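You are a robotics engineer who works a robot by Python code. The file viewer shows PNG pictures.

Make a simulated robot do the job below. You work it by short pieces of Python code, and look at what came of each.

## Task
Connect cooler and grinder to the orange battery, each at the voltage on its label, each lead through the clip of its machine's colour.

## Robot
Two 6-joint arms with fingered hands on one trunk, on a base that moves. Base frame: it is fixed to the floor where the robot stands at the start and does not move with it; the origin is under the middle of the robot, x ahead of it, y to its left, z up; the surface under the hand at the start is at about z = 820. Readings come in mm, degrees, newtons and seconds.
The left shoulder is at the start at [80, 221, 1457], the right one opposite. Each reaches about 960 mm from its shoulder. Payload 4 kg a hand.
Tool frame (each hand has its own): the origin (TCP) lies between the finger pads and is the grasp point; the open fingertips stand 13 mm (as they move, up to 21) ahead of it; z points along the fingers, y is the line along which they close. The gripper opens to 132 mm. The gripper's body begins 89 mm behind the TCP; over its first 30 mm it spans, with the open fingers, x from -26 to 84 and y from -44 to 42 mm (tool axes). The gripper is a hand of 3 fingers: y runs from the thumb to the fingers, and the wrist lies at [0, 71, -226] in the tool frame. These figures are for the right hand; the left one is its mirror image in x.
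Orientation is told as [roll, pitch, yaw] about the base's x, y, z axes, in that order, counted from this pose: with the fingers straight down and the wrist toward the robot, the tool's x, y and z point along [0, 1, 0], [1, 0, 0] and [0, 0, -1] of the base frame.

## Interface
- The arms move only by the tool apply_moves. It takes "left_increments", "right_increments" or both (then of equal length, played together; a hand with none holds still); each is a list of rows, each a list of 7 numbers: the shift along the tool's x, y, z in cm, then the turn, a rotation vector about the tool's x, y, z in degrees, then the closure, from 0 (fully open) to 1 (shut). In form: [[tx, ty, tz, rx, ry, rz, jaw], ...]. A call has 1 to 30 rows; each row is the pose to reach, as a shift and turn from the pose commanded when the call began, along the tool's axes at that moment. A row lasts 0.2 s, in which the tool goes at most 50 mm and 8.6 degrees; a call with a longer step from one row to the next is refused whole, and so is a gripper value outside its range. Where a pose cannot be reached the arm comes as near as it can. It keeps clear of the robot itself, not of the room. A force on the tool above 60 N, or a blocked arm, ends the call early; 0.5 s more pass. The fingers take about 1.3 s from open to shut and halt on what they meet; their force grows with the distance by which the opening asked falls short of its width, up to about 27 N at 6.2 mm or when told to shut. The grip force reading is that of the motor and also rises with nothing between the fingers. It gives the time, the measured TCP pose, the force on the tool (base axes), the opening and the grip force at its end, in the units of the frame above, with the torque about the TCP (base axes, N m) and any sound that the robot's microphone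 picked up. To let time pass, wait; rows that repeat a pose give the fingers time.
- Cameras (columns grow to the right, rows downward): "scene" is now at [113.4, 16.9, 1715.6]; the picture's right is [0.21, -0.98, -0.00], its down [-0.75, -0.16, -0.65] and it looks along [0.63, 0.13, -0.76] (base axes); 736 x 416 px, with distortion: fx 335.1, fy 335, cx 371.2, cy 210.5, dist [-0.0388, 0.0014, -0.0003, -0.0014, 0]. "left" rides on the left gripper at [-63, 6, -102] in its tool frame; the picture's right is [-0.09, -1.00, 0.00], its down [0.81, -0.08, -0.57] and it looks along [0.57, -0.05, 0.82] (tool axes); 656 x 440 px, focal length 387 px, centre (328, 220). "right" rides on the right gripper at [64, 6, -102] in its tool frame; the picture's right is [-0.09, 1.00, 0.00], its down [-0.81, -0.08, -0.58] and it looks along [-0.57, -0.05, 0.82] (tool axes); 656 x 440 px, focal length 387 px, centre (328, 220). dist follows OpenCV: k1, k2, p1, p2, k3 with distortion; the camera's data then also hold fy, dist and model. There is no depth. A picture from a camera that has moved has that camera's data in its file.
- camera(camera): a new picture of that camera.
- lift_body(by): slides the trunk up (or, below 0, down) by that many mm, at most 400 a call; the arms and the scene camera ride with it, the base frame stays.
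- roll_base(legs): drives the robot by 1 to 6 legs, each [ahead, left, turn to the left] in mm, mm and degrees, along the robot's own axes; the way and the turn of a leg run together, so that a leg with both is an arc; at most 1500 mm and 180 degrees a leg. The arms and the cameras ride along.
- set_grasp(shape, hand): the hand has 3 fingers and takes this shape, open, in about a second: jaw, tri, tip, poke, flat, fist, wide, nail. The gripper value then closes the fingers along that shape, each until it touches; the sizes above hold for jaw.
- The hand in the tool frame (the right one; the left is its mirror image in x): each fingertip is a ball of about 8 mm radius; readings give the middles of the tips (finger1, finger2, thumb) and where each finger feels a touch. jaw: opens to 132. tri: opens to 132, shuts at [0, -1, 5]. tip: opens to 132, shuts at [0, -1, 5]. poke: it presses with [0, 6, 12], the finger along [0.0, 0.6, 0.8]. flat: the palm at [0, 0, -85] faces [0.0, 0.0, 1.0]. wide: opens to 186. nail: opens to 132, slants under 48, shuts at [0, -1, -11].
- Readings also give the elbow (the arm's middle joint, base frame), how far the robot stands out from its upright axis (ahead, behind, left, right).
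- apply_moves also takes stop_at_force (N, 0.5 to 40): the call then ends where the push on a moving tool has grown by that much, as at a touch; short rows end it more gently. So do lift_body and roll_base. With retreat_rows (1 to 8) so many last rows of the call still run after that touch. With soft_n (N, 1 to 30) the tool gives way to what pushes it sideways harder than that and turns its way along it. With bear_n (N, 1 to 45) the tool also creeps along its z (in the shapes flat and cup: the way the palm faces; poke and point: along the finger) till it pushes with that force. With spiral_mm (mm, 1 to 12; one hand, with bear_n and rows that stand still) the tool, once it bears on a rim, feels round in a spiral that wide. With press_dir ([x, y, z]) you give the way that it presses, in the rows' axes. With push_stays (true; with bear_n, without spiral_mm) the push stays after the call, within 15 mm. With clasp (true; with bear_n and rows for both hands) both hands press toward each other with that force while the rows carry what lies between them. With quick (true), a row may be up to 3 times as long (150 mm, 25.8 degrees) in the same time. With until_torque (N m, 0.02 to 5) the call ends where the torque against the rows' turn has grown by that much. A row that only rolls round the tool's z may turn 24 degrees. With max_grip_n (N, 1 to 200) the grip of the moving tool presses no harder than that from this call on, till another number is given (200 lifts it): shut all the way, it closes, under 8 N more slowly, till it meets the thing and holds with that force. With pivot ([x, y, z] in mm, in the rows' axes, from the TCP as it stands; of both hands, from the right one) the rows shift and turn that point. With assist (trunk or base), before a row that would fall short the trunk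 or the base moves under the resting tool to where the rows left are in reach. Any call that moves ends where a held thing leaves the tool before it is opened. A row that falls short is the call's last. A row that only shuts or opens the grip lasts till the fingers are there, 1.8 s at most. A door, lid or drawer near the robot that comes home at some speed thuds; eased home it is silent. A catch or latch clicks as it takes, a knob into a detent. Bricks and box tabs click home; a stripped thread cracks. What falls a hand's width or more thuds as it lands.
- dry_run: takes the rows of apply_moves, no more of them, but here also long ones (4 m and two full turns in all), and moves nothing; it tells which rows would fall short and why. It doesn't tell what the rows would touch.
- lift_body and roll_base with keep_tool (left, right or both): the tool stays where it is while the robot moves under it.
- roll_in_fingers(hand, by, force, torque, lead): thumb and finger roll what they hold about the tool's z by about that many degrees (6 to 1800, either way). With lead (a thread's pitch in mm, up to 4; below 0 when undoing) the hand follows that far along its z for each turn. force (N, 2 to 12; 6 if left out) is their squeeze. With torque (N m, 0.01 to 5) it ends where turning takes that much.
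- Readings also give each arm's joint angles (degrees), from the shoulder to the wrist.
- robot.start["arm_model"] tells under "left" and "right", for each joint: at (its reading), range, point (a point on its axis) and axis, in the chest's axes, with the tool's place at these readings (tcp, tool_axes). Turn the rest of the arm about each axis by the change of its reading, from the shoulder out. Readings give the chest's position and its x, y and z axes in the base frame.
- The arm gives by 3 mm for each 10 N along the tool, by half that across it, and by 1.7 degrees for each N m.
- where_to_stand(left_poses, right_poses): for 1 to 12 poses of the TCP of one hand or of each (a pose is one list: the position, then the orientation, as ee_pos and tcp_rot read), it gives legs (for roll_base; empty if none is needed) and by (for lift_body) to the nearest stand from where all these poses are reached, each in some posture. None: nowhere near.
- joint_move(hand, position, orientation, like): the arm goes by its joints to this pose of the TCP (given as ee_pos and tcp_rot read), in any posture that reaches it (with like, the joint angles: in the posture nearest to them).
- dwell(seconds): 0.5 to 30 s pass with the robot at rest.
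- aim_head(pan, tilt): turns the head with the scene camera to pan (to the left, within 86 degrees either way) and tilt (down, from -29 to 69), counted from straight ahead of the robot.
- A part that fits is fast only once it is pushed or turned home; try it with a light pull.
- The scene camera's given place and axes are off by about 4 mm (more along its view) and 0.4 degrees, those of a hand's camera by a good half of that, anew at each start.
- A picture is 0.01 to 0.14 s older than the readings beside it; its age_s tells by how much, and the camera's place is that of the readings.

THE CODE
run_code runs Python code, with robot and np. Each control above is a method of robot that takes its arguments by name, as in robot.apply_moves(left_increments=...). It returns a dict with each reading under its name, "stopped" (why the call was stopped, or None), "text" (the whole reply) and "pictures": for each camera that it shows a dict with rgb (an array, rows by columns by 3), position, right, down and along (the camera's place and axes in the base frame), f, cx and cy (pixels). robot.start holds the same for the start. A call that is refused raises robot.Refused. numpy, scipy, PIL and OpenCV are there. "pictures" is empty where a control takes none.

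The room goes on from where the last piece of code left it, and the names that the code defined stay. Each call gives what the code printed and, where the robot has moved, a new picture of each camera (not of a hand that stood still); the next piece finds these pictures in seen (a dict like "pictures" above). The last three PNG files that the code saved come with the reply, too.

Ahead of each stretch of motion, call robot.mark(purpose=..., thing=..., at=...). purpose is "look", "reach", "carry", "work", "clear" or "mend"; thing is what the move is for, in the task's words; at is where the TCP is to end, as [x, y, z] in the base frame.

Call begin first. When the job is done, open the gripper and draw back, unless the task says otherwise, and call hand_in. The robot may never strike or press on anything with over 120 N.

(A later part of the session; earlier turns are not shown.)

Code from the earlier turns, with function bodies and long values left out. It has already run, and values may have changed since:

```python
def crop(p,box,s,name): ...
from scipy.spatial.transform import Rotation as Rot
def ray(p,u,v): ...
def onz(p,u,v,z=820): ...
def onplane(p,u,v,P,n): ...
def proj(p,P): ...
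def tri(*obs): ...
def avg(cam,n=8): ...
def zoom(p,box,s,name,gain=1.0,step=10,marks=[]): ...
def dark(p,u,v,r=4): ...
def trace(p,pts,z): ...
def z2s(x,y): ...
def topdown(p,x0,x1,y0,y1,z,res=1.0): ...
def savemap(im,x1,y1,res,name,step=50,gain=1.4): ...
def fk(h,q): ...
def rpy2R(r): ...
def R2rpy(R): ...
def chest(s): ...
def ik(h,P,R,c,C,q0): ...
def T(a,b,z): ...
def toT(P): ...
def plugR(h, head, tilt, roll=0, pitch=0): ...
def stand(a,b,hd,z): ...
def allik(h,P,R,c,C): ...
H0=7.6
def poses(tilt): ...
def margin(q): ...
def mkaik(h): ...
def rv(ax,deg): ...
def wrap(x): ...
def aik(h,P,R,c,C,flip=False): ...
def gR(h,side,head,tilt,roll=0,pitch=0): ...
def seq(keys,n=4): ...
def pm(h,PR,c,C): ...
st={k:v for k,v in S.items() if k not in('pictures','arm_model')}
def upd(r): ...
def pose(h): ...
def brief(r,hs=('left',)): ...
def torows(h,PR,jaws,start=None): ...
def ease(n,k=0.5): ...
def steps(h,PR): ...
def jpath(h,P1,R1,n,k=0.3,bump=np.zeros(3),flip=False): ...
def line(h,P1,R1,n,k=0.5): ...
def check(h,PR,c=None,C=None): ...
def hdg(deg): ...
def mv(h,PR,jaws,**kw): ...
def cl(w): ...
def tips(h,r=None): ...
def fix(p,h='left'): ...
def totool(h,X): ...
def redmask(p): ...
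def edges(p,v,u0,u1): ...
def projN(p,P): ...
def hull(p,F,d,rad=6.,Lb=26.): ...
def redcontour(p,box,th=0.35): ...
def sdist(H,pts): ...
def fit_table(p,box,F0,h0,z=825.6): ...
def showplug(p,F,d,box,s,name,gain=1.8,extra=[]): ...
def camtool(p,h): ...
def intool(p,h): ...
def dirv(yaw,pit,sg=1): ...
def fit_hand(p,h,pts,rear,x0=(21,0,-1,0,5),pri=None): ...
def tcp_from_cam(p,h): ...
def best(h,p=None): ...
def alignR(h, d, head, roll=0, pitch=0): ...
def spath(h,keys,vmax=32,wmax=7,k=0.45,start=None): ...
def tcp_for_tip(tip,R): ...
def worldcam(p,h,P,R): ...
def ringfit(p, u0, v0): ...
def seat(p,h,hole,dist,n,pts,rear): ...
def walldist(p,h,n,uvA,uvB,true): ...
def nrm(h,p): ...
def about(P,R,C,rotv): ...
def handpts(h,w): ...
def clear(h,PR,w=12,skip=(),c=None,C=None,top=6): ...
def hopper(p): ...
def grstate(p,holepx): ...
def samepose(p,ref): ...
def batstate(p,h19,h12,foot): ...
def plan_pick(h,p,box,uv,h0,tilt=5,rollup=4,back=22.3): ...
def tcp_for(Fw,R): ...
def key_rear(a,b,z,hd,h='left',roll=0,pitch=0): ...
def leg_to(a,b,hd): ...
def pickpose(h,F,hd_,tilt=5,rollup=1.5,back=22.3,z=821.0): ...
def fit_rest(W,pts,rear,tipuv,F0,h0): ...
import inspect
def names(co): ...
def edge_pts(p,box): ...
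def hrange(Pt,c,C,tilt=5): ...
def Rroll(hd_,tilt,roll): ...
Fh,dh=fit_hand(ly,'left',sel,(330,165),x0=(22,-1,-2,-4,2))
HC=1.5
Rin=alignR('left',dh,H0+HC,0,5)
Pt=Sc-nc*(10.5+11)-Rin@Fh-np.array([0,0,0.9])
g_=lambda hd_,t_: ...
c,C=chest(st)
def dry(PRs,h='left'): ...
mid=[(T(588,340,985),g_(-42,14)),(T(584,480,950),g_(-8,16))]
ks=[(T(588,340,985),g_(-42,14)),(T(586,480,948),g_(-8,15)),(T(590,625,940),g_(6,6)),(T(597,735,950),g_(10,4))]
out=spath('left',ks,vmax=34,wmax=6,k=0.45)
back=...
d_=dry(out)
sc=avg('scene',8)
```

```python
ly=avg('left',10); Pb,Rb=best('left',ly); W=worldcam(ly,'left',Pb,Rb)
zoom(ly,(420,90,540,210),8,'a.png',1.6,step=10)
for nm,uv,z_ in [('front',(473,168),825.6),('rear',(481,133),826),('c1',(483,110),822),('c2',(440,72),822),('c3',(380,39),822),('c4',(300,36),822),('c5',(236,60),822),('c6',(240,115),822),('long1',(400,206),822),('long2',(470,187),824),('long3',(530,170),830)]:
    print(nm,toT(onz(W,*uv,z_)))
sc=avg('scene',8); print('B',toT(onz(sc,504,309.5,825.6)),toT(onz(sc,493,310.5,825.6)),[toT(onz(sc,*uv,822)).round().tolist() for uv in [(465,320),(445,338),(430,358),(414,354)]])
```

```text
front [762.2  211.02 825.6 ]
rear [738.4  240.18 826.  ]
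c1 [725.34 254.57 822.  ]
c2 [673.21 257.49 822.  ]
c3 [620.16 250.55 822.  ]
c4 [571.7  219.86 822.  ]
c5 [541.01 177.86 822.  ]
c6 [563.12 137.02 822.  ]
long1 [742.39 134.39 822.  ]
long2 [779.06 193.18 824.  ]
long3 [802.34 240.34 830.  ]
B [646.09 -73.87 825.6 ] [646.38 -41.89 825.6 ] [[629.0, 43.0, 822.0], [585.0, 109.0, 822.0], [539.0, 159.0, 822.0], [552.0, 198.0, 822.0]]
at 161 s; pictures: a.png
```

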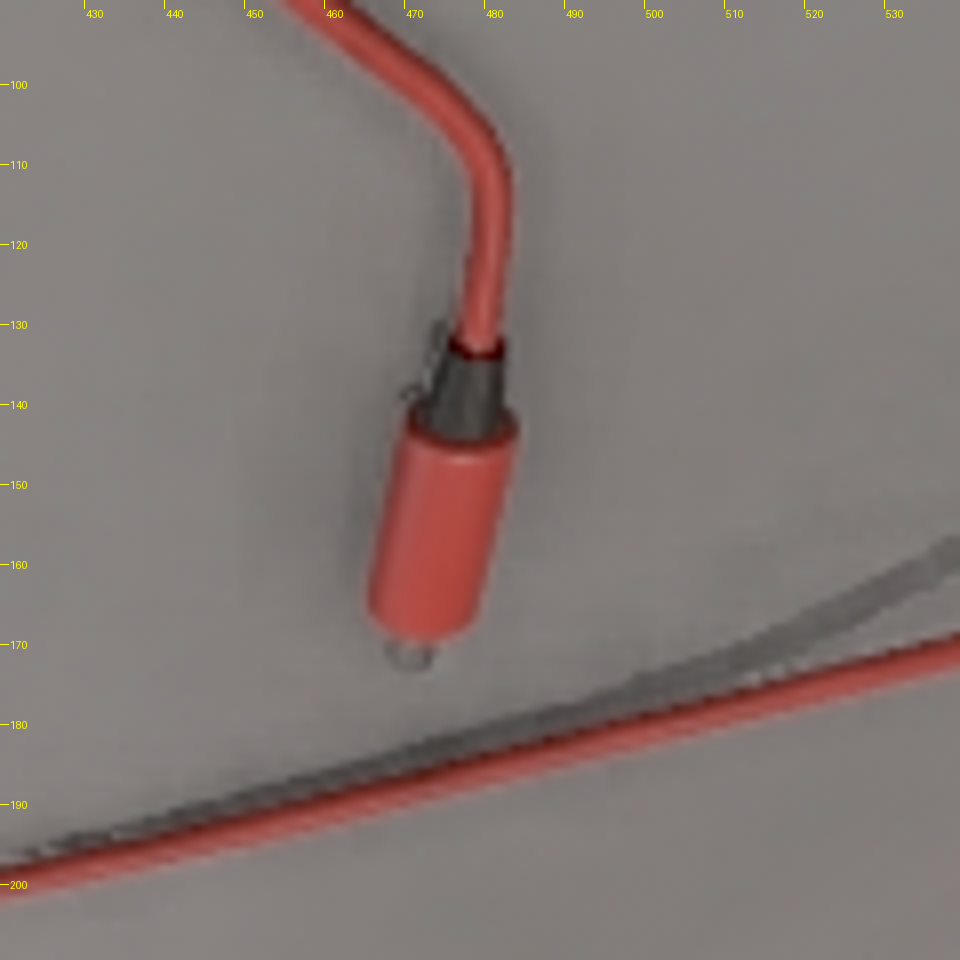

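```python
FA,hA,e=fit_table(W,(460,138,490,173),T(760,212,825.6),H0-52); print(toT(FA),hA-H0,e)
Pg,Ra=pickpose('left',FA,hA,tilt=2.5,rollup=4,z=818.5); print(toT(Pg),R2rpy(Ra))
Pn,Rn=pose('left')
path=spath('left',[(T(680,238,955),g_(hA-H0-5,6)),(Pg+[0,0,38],Ra)],vmax=34,wmax=6,k=0.6); check('left',path); clear('left',path+[(Pg,Ra)],w=22); print(dry(path))
robot.mark(purpose='mend',thing='dropped plug of the short lead',at=[float(x) for x in Pg])
r=mv('left',path,cl(22))
lz=avg('left',8); zoom(lz,(200,60,480,300),4.2,'b.png',1.6,step=20)
```

```text
[760.33 211.17 825.6 ] -50.85183219701853 0.42414615222743235
[746.1  228.09 818.5 ] [   2.51   -4.   -136.43]
steps [29.7   1.72] margins [10, 12, 13, 16, 18, 21, 25, 28, 31, 33] qend [-24.21  19.2    0.    72.15 -34.75 -81.89 -99.57]
clearance [((1.6, 'td', 10), 'table'), ((83.7, 'tm', 9), 'bat'), ((100.5, 'cam', 10), 'clipT'), ((102.8, 'forearm', 10), 'cool'), ((121.4, 'wrist', 10), 'gr'), ((149.0, 'wrist', 10), 'hop')]
every row is in reach
t 163.1 stopped None
left T [746.09 227.83 857.4 ] rot [2.4, -4.0, -137.0] F_T [-0.52 -0.84  0.2 ] M [0.0, -0.01, -0.04] w 22.3 g 0.0 q [-24.7, 18.6, 0.0, 73.5, -34.8, -82.4, -100.0] tips [[-11.7, 19.7, -10.5], [11.9, 19.3, -10.8], [0.2, -21.2, -12.5]]
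   left joints allow a turn about the tool's z of [60.0, -70.0]
at 163 s; pictures: scene, left, b.png
```

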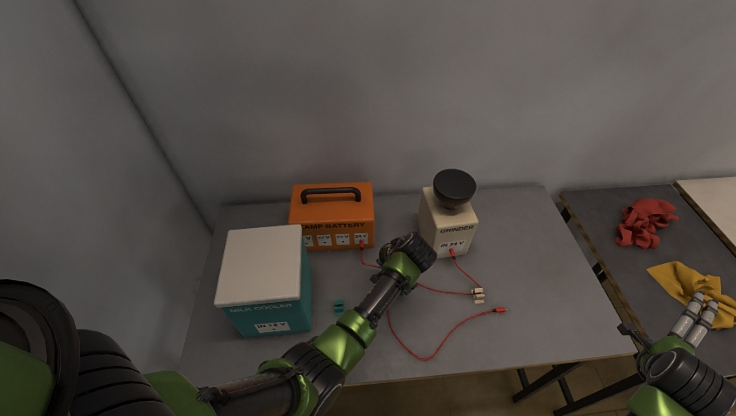

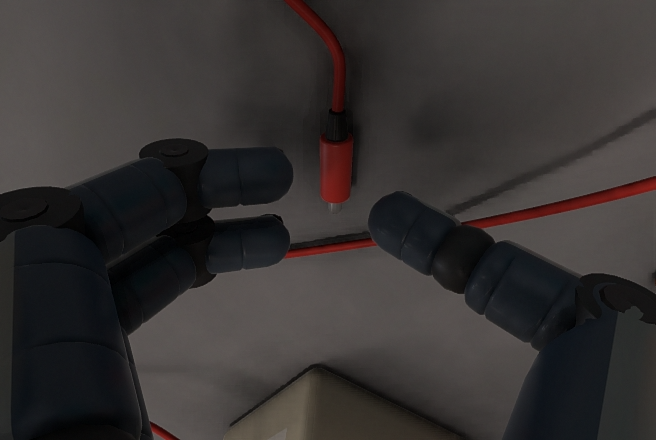

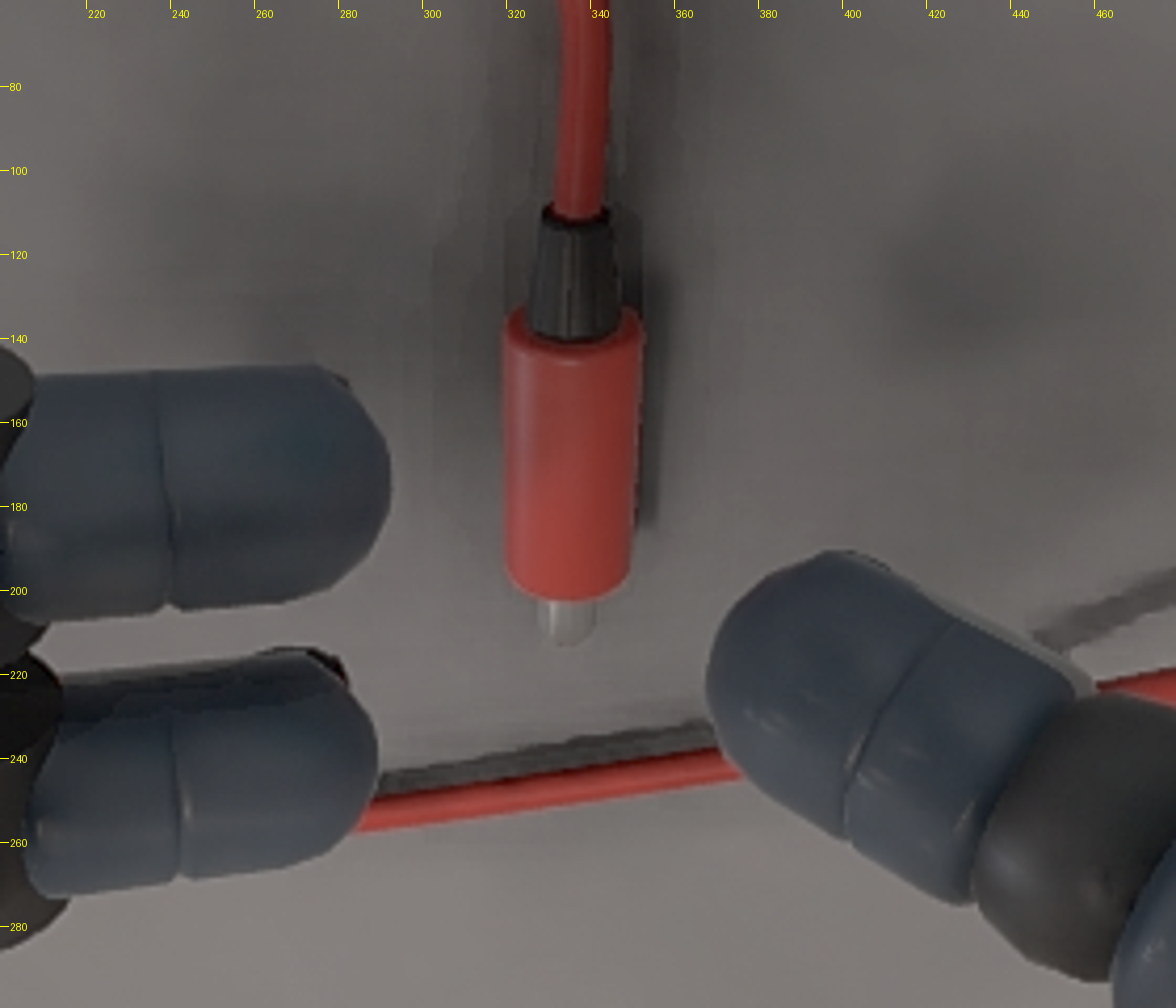

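```python
Pb,Rb=best('left',lz); W=worldcam(lz,'left',Pb,Rb); Pn,Rn=pose('left'); off=Pn-Pb
FA,hA,e=fit_table(W,(314,128,358,206),FA,hA); print(toT(FA),hA-H0,e,off)
showplug(W,FA,hdg(hA),(300,95,370,225),7,'a.png')
Pg,Ra=pickpose('left',FA,hA-1.5,tilt=2.5,rollup=4,z=818.0,back=22.0); 
Pg=FA-hdg(hA)*22.0-Ra@np.array([0,-0.3,-7.5])+off; print(toT(Pg),R2rpy(Ra))
Pa=Pg.copy(); Pa[2]=826; Pe=Pg.copy(); Pe[2]=814
PR=line('left',Pa,Ra,3,0)+[(Pa+(Pe-Pa)*s,Ra) for s in np.linspace(0,1,5)[1:]]
check('left',PR)
r=mv('left',PR,cl(22),stop_at_force=4)
ly=avg('left',4); zoom(ly,(200,120,440,320),5,'b.png',2.0,step=20)
```

```text
[759.08 212.35 825.6 ] -50.95039613848277 0.8410963293936405 [ 0.13  0.4  -0.1 ]
[744.9  229.08 818.04] [   2.51   -4.   -138.03]
steps [10.48  0.34] margins [35, 37, 38, 39, 39, 40, 40] qend [-24.15  19.72   0.    64.29 -35.44 -74.91 -96.62]
t 165.8 stopped stopped in row 7 (left hand): the force on the tool changed by as much as was asked; the commanded pose now lies on the row's line, as far along as the tool got
left T [745.31 228.03 818.9 ] rot [2.7, -3.9, -138.0] F_T [-1.08 -1.27  2.8 ] M [0.07, -0.01, 0.05] w 22.2 g 0.1 q [-24.6, 18.8, 0.0, 66.9, -35.5, -76.3, -97.0] tips [[-11.7, 19.7, -10.5], [11.9, 19.3, -10.8], [0.2, -21.2, -12.5]]
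   left_touch [None, None, [-4.9, -18.1, -2.4]]
   left joints allow a turn about the tool's z of [60.0, -280.0]
   stopped in row 7 (left hand) the force on the tool changed by as much as was asked; the commanded pose now lies on the row's line, as far along as the tool got
at 166 s; pictures: scene, left, a.png, b.png
```

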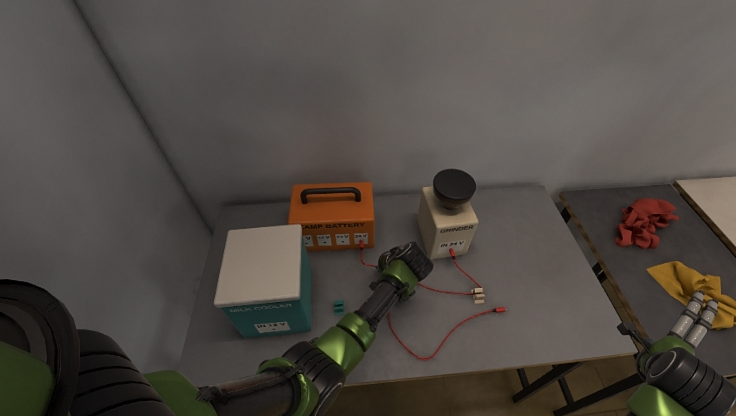

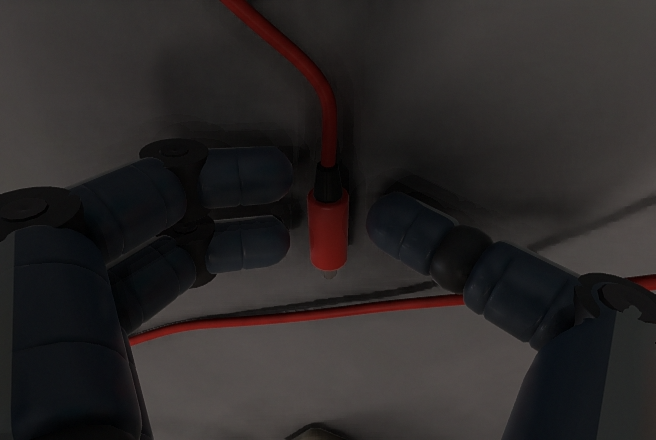

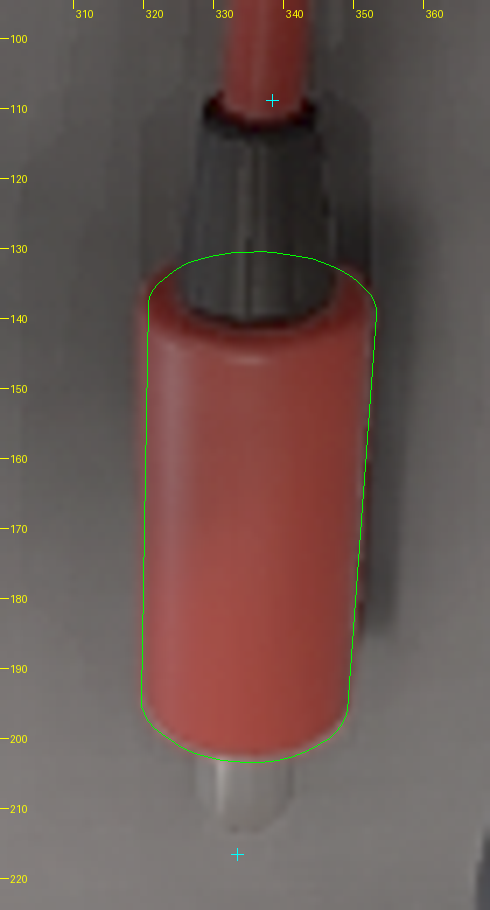

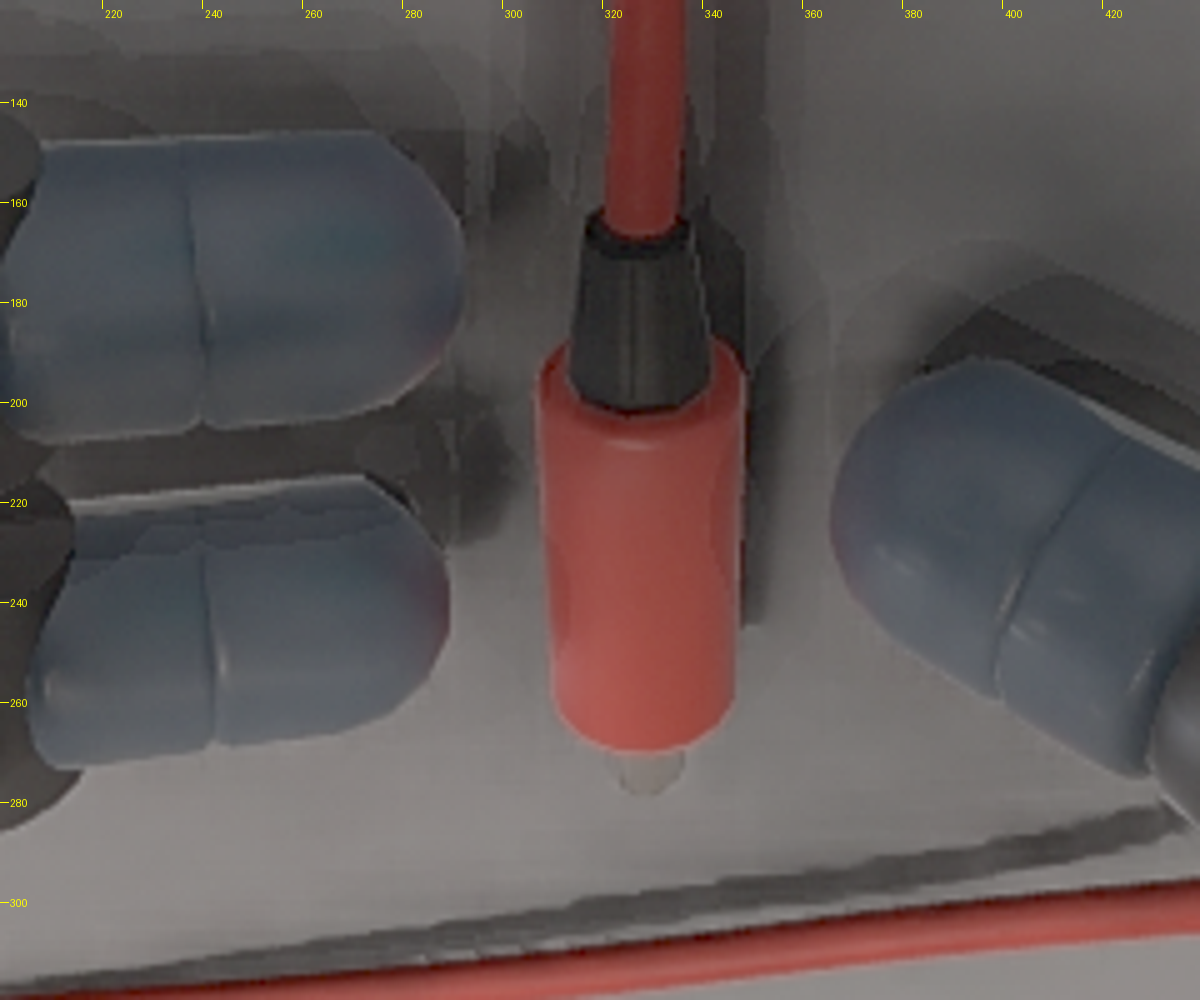

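```python
ly=avg('left',10); Pb2,Rb2=best('left',ly); W2=worldcam(ly,'left',Pb2,Rb2); print(toT(Pb2),toT(pose('left')[0]))
c_=redcontour(ly,(300,183,355,274)); sel=[tuple(x) for x in c_ if (x[1]>196 and (x[1]>215 or x[0]<310 or x[0]>346))][::14]
F3,d3=fit_hand(ly,'left',sel,(327.5,165.5),x0=(20,-1,-5,-5,4))
print('world',toT(Pb2+Rb2@F3),toT(Rb2@d3))
F4,d4=fit_rest(W2,sel,(327.5,165.5),(329,278),FA,hA); print(Rb2.T@(F4-Pb2),Rb2.T@d4)
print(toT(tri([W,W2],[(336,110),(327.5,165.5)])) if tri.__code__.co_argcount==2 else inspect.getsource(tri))
for nm,t_ in zip(('f1','f2','th'),st['left_fingertips']): print(nm,toT(Pb2+Rb2@np.array(t_)))
print('nail',toT(Pb2+Rb2@np.array([-4.9,-18.1,-2.4])))
```

```text
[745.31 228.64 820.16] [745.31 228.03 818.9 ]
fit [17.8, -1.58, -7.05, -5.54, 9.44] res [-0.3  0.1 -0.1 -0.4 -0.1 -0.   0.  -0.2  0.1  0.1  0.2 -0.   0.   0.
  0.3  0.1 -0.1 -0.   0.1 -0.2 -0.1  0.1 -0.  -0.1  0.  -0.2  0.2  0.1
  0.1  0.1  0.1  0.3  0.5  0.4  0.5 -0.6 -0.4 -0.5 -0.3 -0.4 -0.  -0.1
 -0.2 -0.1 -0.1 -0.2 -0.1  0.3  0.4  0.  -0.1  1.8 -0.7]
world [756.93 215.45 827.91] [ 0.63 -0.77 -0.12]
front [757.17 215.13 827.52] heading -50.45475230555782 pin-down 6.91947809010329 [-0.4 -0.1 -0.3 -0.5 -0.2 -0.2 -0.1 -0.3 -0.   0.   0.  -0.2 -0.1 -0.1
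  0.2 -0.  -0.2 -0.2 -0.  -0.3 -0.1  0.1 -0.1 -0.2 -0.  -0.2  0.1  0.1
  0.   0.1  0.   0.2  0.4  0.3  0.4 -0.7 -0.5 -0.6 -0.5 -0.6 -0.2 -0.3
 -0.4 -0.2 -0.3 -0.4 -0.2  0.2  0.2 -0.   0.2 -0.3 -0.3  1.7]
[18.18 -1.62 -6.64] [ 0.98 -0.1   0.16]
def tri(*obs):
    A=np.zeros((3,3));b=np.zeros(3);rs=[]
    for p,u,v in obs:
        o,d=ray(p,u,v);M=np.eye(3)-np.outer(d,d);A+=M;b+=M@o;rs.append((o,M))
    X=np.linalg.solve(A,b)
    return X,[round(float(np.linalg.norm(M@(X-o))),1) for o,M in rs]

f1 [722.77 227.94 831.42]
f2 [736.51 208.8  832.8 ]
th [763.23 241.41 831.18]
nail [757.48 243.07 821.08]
at 166 s; pictures: none, as the robot has not moved
```

```python
Xr,e1=tri((W,336,110),(W2,327.5,165.5)); Xp,e2=tri((W,334.2,207.6),(W2,328.8,271.2))
print('rear',toT(Xr),e1,'pin ball',toT(Xp),e2,np.linalg.norm(Xr-Xp))
print('in tool',Rb2.T@(Xr-Pb2),Rb2.T@(Xp-Pb2))
c_=redcontour(lz,(314,128,358,206)); sel1=[tuple(x) for x in c_ if (x[1]>138 and (x[1]>150 or x[0]<322 or x[0]>350))][::14]
F5,d5=fit_rest(W,sel1,(336,110),(334.2,213),FA,hA); print(Rb2.T@(F5-Pb2),Rb2.T@d5)
```

```text
rear [735.88 239.89 825.32] [0.2, 0.2] pin ball [764.46 205.87 821.88] [0.1, 0.1] 44.57041068037343
in tool [-14.36   1.76  -5.74] [29.67 -2.78 -0.52]
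front [757.73 214.36 828.07] heading -50.175843279411616 pin-down 7.238496547444278 [-0.3 -0.4 -0.5 -0.3 -0.3 -0.4 -0.2 -0.2 -0.3 -0.  -0.3 -0.4 -0.4 -0.5
 -0.5 -0.6 -0.4 -0.4 -0.4 -0.3  0.2  0.2  0.1 -0.4 -0.1 -0.1  0.   0.2
  0.1 -0.4 -0.7 -0.7 -0.5 -0.8 -0.6 -0.7 -0.5 -0.5 -0.5 -0.6 -0.4 -0.4
 -0.   0.8  0.6  0.1  0.2  2.3]
[19.16 -1.62 -7.14] [ 0.98 -0.1   0.17]
at 166 s; pictures: none, as the robot has not moved
```

```python
Pn,Rn=pose('left'); piv=Pn+Rn@np.array([-4.9,-18.1,-2.4])
Rl=Rn@Rot.from_euler('x',2.8,degrees=True).as_matrix(); print(Rn[2,1],Rl[2,1]); assert Rl[2,1]<Rn[2,1]
Pl=piv-Rl@np.array([-4.9,-18.1,-2.4])-hdg(hA)*3.3
rows=torows('left',[(Pl,Rl)]*7,[cl(22),cl(22),cl(16),1,1,1,1])
r=upd(robot.apply_moves(left_increments=rows,bear_n=4,max_grip_n=12)); brief(r)
ly=avg('left',6); zoom(ly,(200,120,440,320),5,'b.png',2.0,step=20)
```

```text
0.06801529066524817 0.019251546172182336
t 168.4 stopped None
left T [743.75 230.76 815.7 ] rot [2.9, -1.3, -138.1] F_T [0.09 0.69 2.8 ] M [-0.04, 0.01, 0.01] w 8.9 g 12.1 q [-25.9, 18.0, 0.0, 67.2, -38.4, -76.1, -94.9] tips [[-12.4, 8.0, -11.9], [12.1, 14.3, -11.4], [0.4, -11.9, -13.7]]
   left_mean force [0.14, -0.08, 2.63]
   left_touch [[-9.6, 2.7, -9.9], [12.6, 8.3, -9.6], [0.0, -6.1, -11.1]]
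   right_mean force [0.01, 0.04, 0.03]
   left joints allow a turn about the tool's z of [60.0, -280.0]
at 168 s; pictures: scene, left, b.png
```

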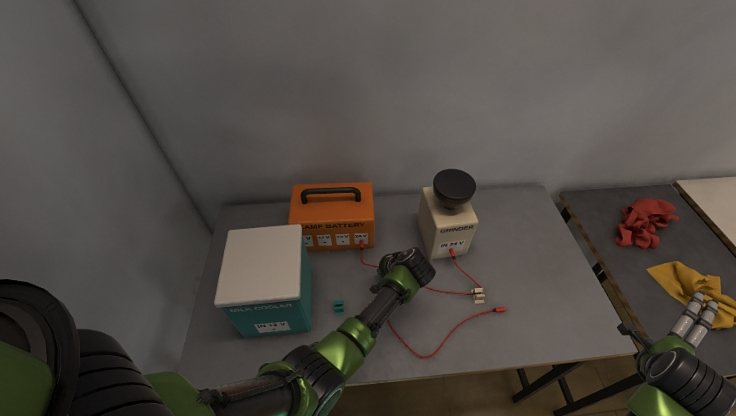

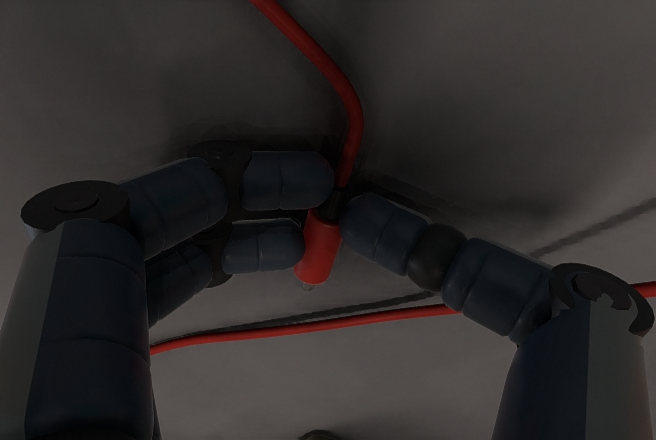

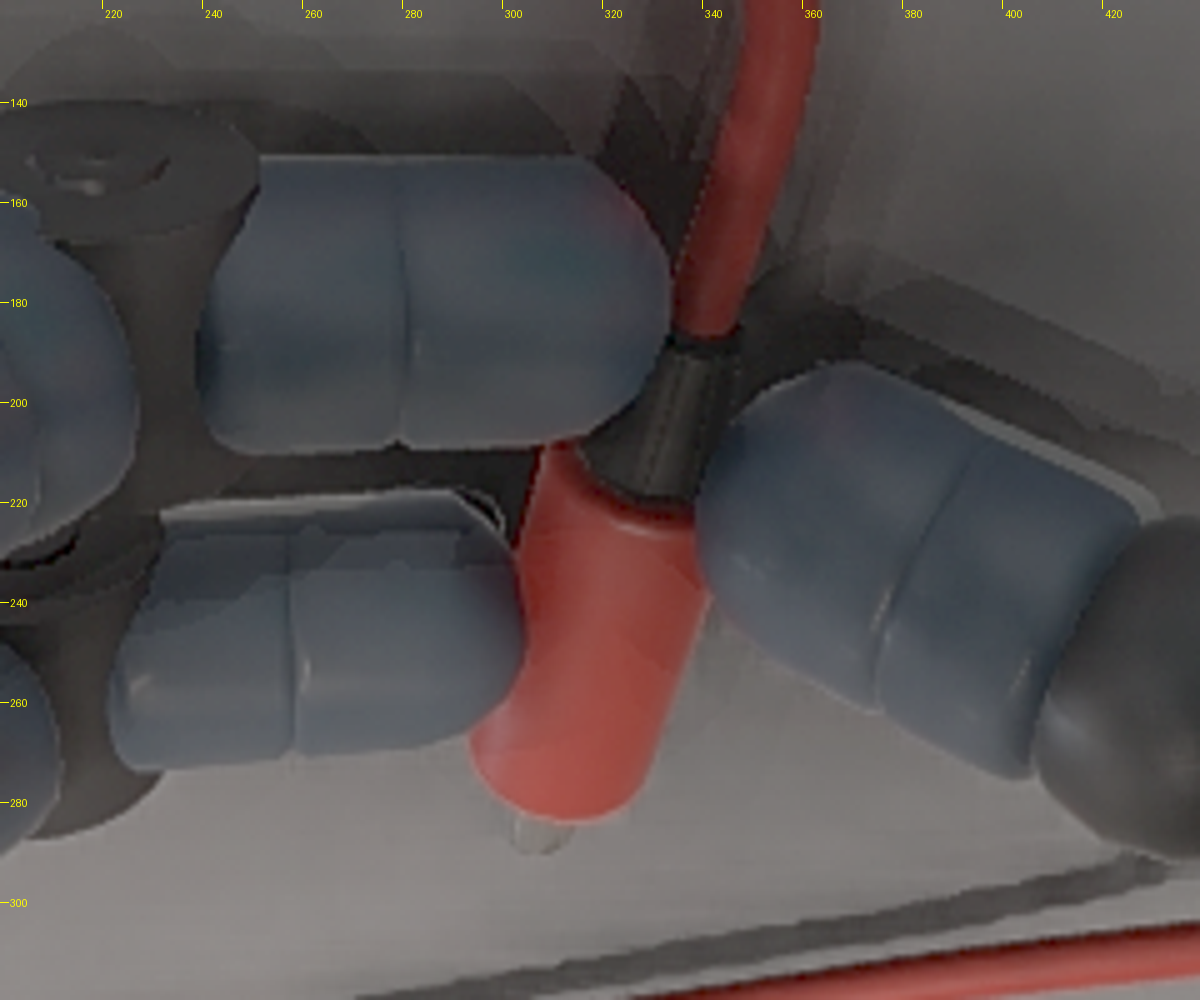

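```python
ly=avg('left',10)
pts=[(308.3,210),(305.5,220),(303.3,228),(293.4,267),(294.6,274),(298.5,279.6),(305,282.8),(313,283.9),(321,282.6),(327.3,278),(330.5,271),(333.3,262),(336.8,252),(340,243)]
Fh,dh=fit_hand(ly,'left',pts,(340.5,183.5),x0=(22,3,-7,8,8))
showplug(intool(ly,'left'),Fh,dh,(280,165,365,300),7,'a.png',gain=2.2)
Pn,Rn=pose('left'); print(toT(Pn+Rn@Fh),toT(Rn@dh))
HC=0.9; nc=T(np.cos(np.radians(HC)),np.sin(np.radians(HC)),0)
ks=[(Pn+T(-4,4,28),Rn),(T(690,262,880),g_(-50,5)),(T(612,345,905),g_(-30,9)),(T(584,480,905),g_(-6,12)),(T(589,625,905),g_(6,6)),(T(595,735,915),g_(10,5))]
out=spath('left',ks,vmax=32,wmax=6,k=0.4); print(len(out)); check('left',out); clear('left',out[2:],w=9); print(dry(out))
print(np.round([toT(p_) for p_,_ in out[:6]]))
```

```text
fit [23.42, 3.75, -7.68, 8.65, 6.71] res [-0.  -0.1 -0.   0.6 -0.  -0.8 -0.3  0.3  0.2 -0.2 -0.5  0.   0.3  0.5
 -1.  -0.  -0.4 -0.2]
[753.79 209.76 824.64] [ 0.43 -0.9  -0.06]
23
steps [33.15  6.04] margins [37, 34, 31, 27, 24, 20, 16, 12, 10, 9, 8, 9, 10, 11, 13, 14, 16, 18, 20, 22, 24, 25, 26] qend [  42.16  -12.38    0.    118.19  -37.17  -89.29 -108.35]
clearance [((13.9, 'fm', 17), 'cool'), ((45.7, 'fd', 0), 'table'), ((88.1, 'tm', 4), 'clipT'), ((114.7, 'tm', 0), 'bat'), ((151.6, 'flange', 0), 'gr'), ((180.7, 'flange', 0), 'hop')]
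every row is in reach
[[742. 233. 834.]
 [737. 237. 850.]
 [722. 244. 863.]
 [701. 255. 875.]
 [681. 269. 884.]
 [660. 286. 892.]]
at 168 s; pictures: scene, a.png
```

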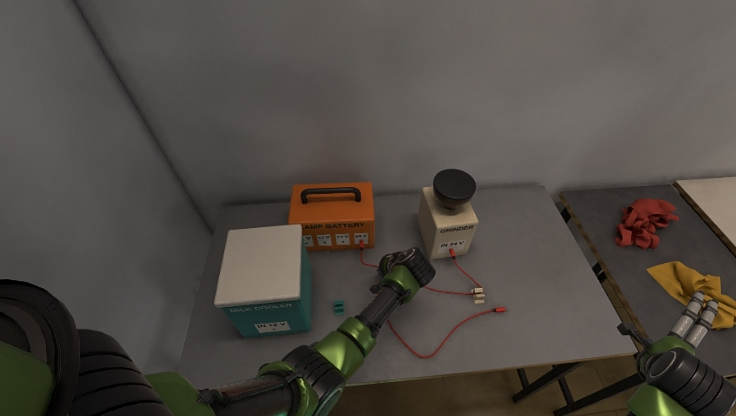

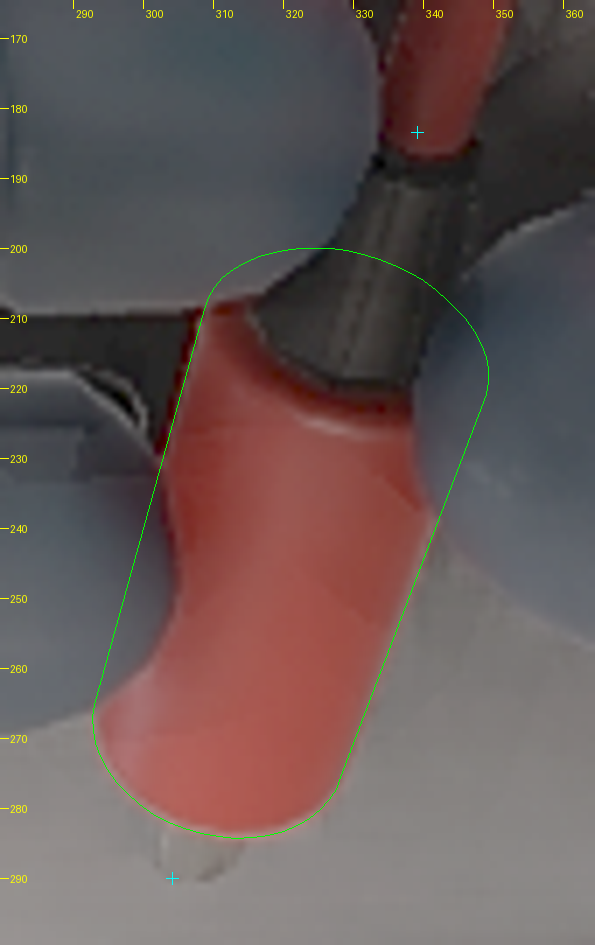

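```python
Pn,Rn=pose('left')
first=[(Pn+T(-.5,.5,4),Rn),(Pn+T(-1.5,1.5,12),Rn)]
path=first+spath('left',[(Pn+T(-9,8,32),Rn),(T(690,262,880),g_(-50,5)),(T(615,342,903),g_(-31,9))],vmax=28,wmax=6,k=0.35,start=first[-1]); check('left',path)
robot.mark(purpose='carry',thing='short lead to the cooler',at=[float(x) for x in T(590,555,865)])
r=mv('left',path,1)
ly=avg('left',3); zoom(ly,(200,120,440,320),5,'b.png',2.0,step=20)
```

```text
steps [24.74  4.31] margins [39, 38, 35, 32, 29, 25, 21, 18, 15, 13, 12] qend [ -28.67   -7.66    0.    111.56  -41.94 -103.32  -82.22]
t 171.3 stopped None
left T [615.14 340.54 903.8 ] rot [8.8, 0.2, -113.0] F_T [-0.28  0.14 -0.5 ] M [0.02, 0.02, 0.01] w 6.9 g 7.9 q [-29.7, -7.7, 0.0, 112.0, -42.4, -104.6, -81.6] tips [[-11.7, 7.4, -11.0], [11.2, 14.0, -10.8], [-0.3, -11.1, -12.6]]
   left_touch [[-9.9, 2.5, -10.9], [12.6, 8.5, -9.5], [0.8, -5.2, -11.0]]
   left joints allow a turn about the tool's z of [80.0, -10.0]
at 172 s; pictures: scene, left, b.png
```

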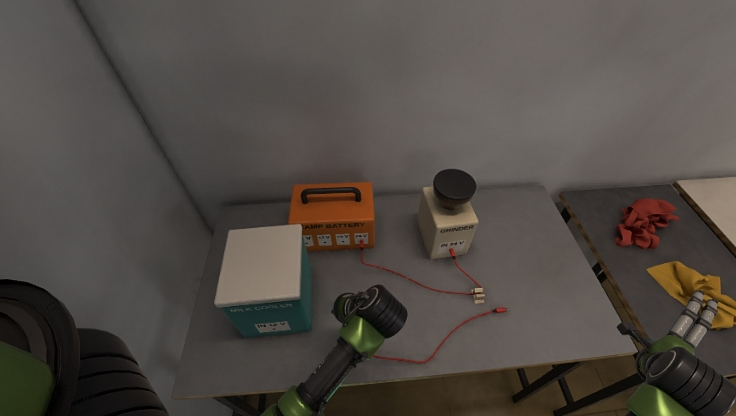

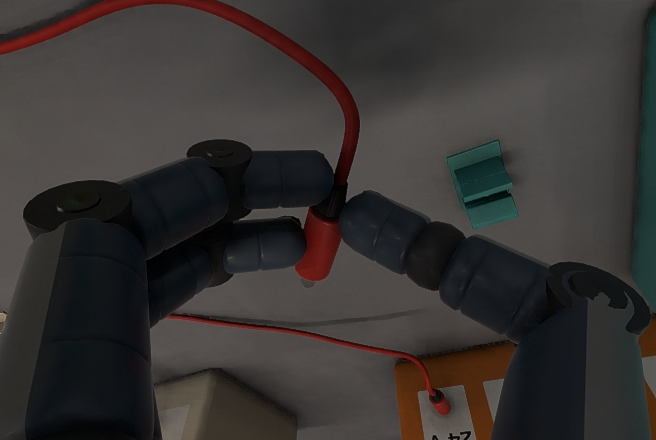

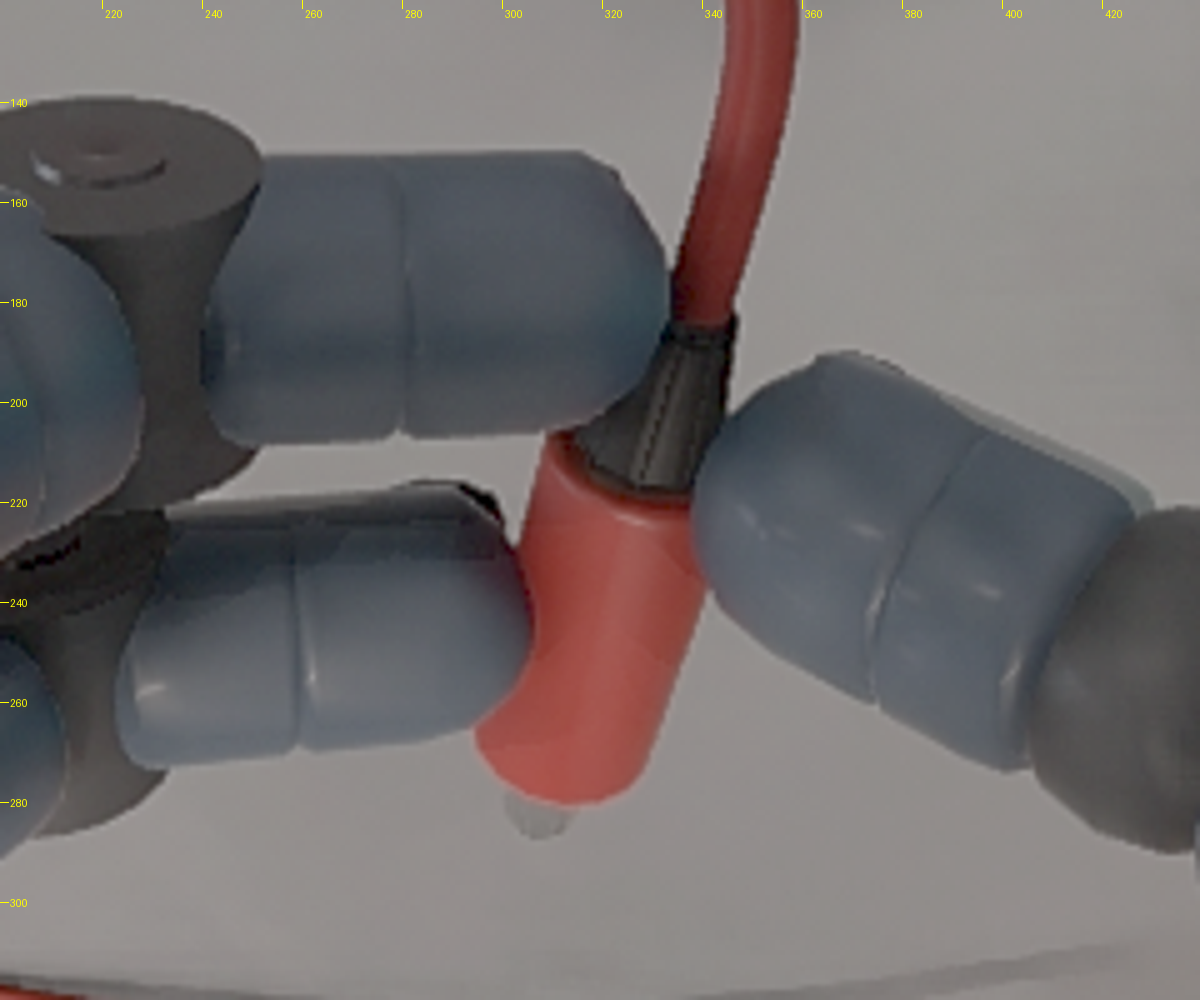

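```python
ly=avg('left',10); Pb,Rb=best('left',ly); WT=worldcam(ly,'left',Pb,Rb); sc=avg('scene',8)
zoom(ly,(430,125,540,240),8,'a.png',2.0,step=10)
print('scene cord',[toT(onz(sc,*uv,822)).round().tolist() for uv in [(376,357),(400,360),(425,362),(445,338),(465,320)]])
for uv in [(0,46),(60,27),(150,0),(230,15),(320,70),(353,120)]: print(uv,[toT(onz(WT,*uv,z_)).round().tolist() for z_ in (822,860,890)])
print(toT(onz(sc,376,383.5,820)),toT(onz(sc,250,392,820)))
```

```text
scene cord [[554.0, 297.0, 822.0], [541.0, 237.0, 822.0], [530.0, 174.0, 822.0], [585.0, 109.0, 822.0], [629.0, 43.0, 822.0]]
(0, 46) [[538.0, 216.0, 822.0], [539.0, 251.0, 860.0], [540.0, 278.0, 890.0]]
(60, 27) [[544.0, 247.0, 822.0], [544.0, 275.0, 860.0], [544.0, 297.0, 890.0]]
(150, 0) [[552.0, 289.0, 822.0], [550.0, 308.0, 860.0], [549.0, 323.0, 890.0]]
(230, 15) [[571.0, 315.0, 822.0], [565.0, 328.0, 860.0], [560.0, 339.0, 890.0]]
(320, 70) [[607.0, 339.0, 822.0], [593.0, 347.0, 860.0], [583.0, 353.0, 890.0]]
(353, 120) [[637.0, 343.0, 822.0], [617.0, 350.0, 860.0], [601.0, 355.0, 890.0]]
[492.   303.04 820.  ] [498.95 609.45 820.  ]
at 178 s; pictures: a.png
```

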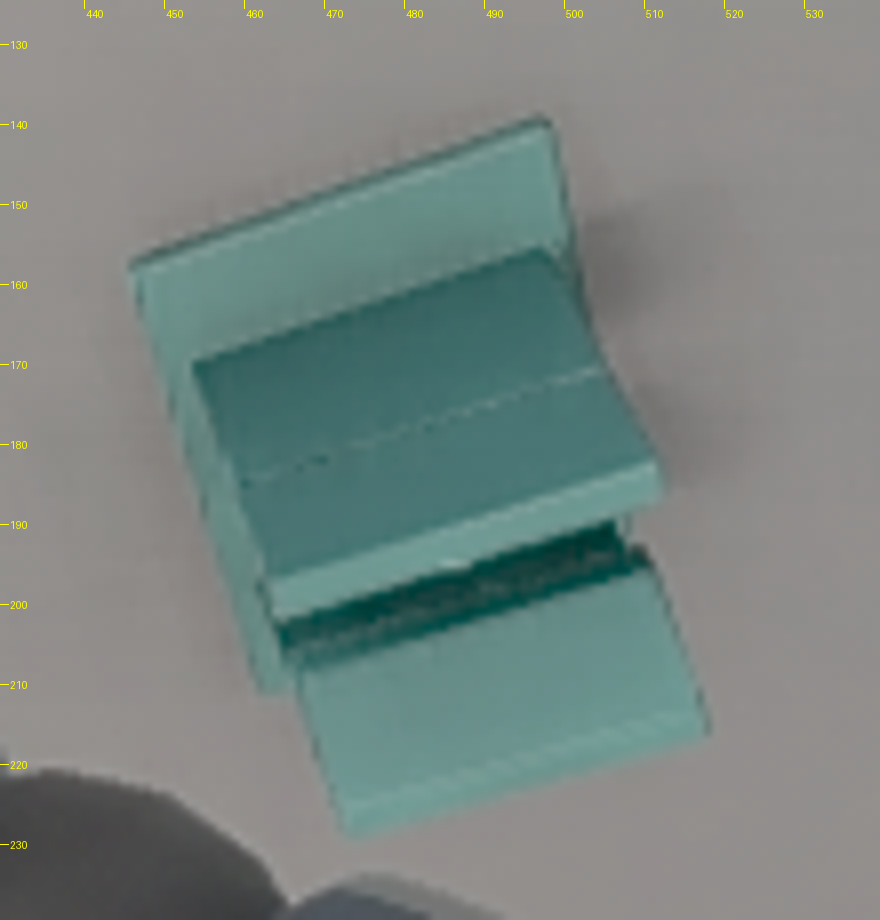

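```python
Fh,dh=np.array([23.3,3.7,-6.7]),dirv(8.6,7.0)
Sc=T(634.3,555.5,868.5)
Rin=alignR('left',dh,H0+HC,0,1.5); Pt=Sc-nc*(10.5+10)-Rin@Fh; print(toT(Pt),R2rpy(Rin))
ks=[(T(588,460,905),g_(-12,12)),(T(589,610,903),g_(2,7)),(T(594,715,912),g_(6,5))]
out=spath('left',ks,vmax=32,wmax=6,k=0.4)
back=spath('left',[(T(589,640,890),g_(7,6.5)),(T(586,572,866),Rin),(Pt,Rin)],vmax=26,wmax=6,k=0.6,start=ks[-1])
path=out+back; print(len(path)); check('left',path); clear('left',path,w=12); d_=dry(path); print(d_); assert d_.startswith('every row')
r=mv('left',path,1)
lz=r['pictures'].get('left') or robot.camera(camera='left')['pictures']['left']
zoom(lz,(170,150,500,440),3.4,'a.png',gain=1.6,step=20)
```

```text
[591.46 555.   858.39] [  8.41  -1.27 -72.99]
24
steps [30.36  4.05] margins [10, 10, 10, 10, 11, 12, 13, 15, 17, 19, 21, 23, 25, 26, 27, 26, 25, 24, 22, 20, 18, 16, 15, 14] qend [   5.09  -19.37    0.    114.44  -39.42 -101.23  -71.26]
clearance [((8.6, 'tm', 2), 'cool'), ((39.8, 'fd', 23), 'table'), ((95.2, 'td', 0), 'clipT'), ((250.1, 'tm', 0), 'bat'), ((308.0, 'fm', 0), 'gr'), ((320.7, 'tm', 0), 'handle')]
every row is in reach
t 187.0 stopped None
left T [589.9  555.87 858.6 ] rot [8.3, -1.1, -73.1] F_T [-0.96 -0.38  0.1 ] M [0.03, 0.01, -0.02] w 6.0 g 8.5 q [5.0, -20.5, 0.0, 115.2, -39.5, -100.9, -71.0] tips [[-11.7, 7.4, -11.0], [11.2, 14.0, -10.8], [-0.3, -11.1, -12.6]]
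   left_touch [[-10.2, 1.3, -9.9], [11.7, 8.0, -8.3], [0.9, -4.5, -10.0]]
   left joints allow a turn about the tool's z of [70.0, -20.0]
at 187 s; pictures: scene, left, a.png
```

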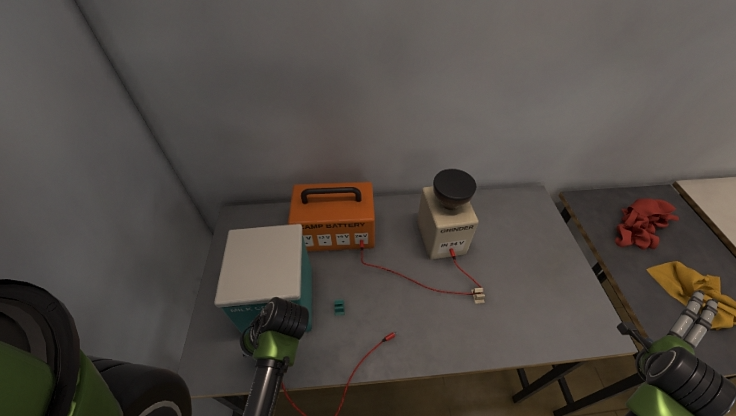

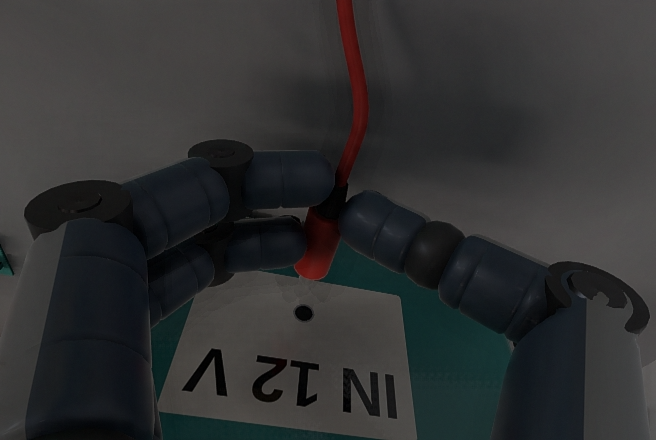

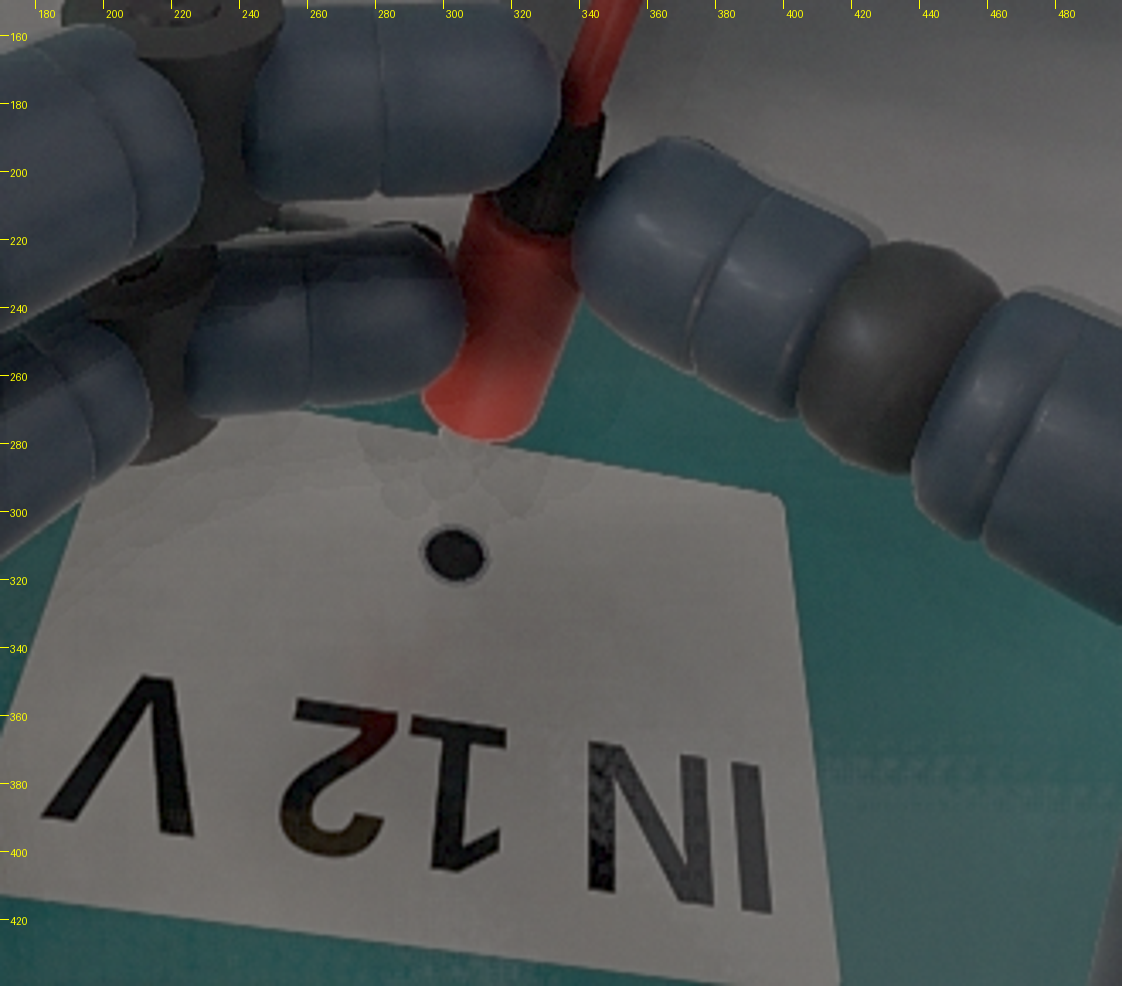

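```python
Pb,Rb=best('left',lz); nn=nc@Rb; qq=intool(lz,'left'); lfc=np.cross([0,0,1],nc); lt=lfc@Rb
def wall_from_edges(qq,nn,lt,Ea,Eb,true):
    A_=np.mean([onplane(qq,*uv,nn*25,nn)@lt for uv in Ea]); B_=np.mean([onplane(qq,*uv,nn*25,nn)@lt for uv in Eb]); c0=qq['position']@nn
    print([round(float(onplane(qq,*uv,nn*25,nn)@lt),1) for uv in Ea+Eb]); return c0+(25-c0)*true/abs(A_-B_)
wd=wall_from_edges(qq,nn,lt,[(400.3,300),(416.3,437)],[(192.5,300),(170,365.5)],80); print(wd)
Hc=onplane(qq,303.4,312.5,nn*wd,nn); print(Hc,toT(Pb+Rb@Hc))
Hz=Rb.T@(onz(worldcam(lz,'left',Pb,Rb),303.4,312.5,868.5)-Pb); print('from z',Hz,Hz@nn)
pts=[(308.8,209),(306,218),(303.6,226),(293.6,265),(295.5,271),(300,276),(306,278.6),(313,279.5),(320,278.3),(326,274),(329.3,267),(332.5,258),(336,248),(339.3,239)]
Fh,dh=fit_hand(lz,'left',pts,(341,183),x0=(23.3,3.7,-6.3,8.6,8.5))
showplug(qq,Fh,dh,(280,165,365,325),6,'a.png',gain=2.2)
e=Rb@(Hc-Fh-dh*10.5); print('along',e@nc,'left',e@lfc,'up',e[2],'dir',toT(Rb@dh))
```

```text
[31.6, 31.4, -33.6, -33.6]
48.116432870424205
[48.92  4.93 -3.17] [636.95 558.76 868.32]
from z [48.68  4.94 -3.38] 47.847534296212174
fit [24.19, 4.01, -4.69, 9.73, 8.05] res [-0.  -0.   0.   0.8  0.  -0.5 -0.1  0.2  0.1 -0.2 -0.4  0.1  0.7  1.1
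 -0.8 -0.1 -0.1  0.5]
along 14.058178307202454 left 2.973217373204905 up 2.035015230316431 dir [ 1.   -0.    0.01]
at 187 s; pictures: a.png
```

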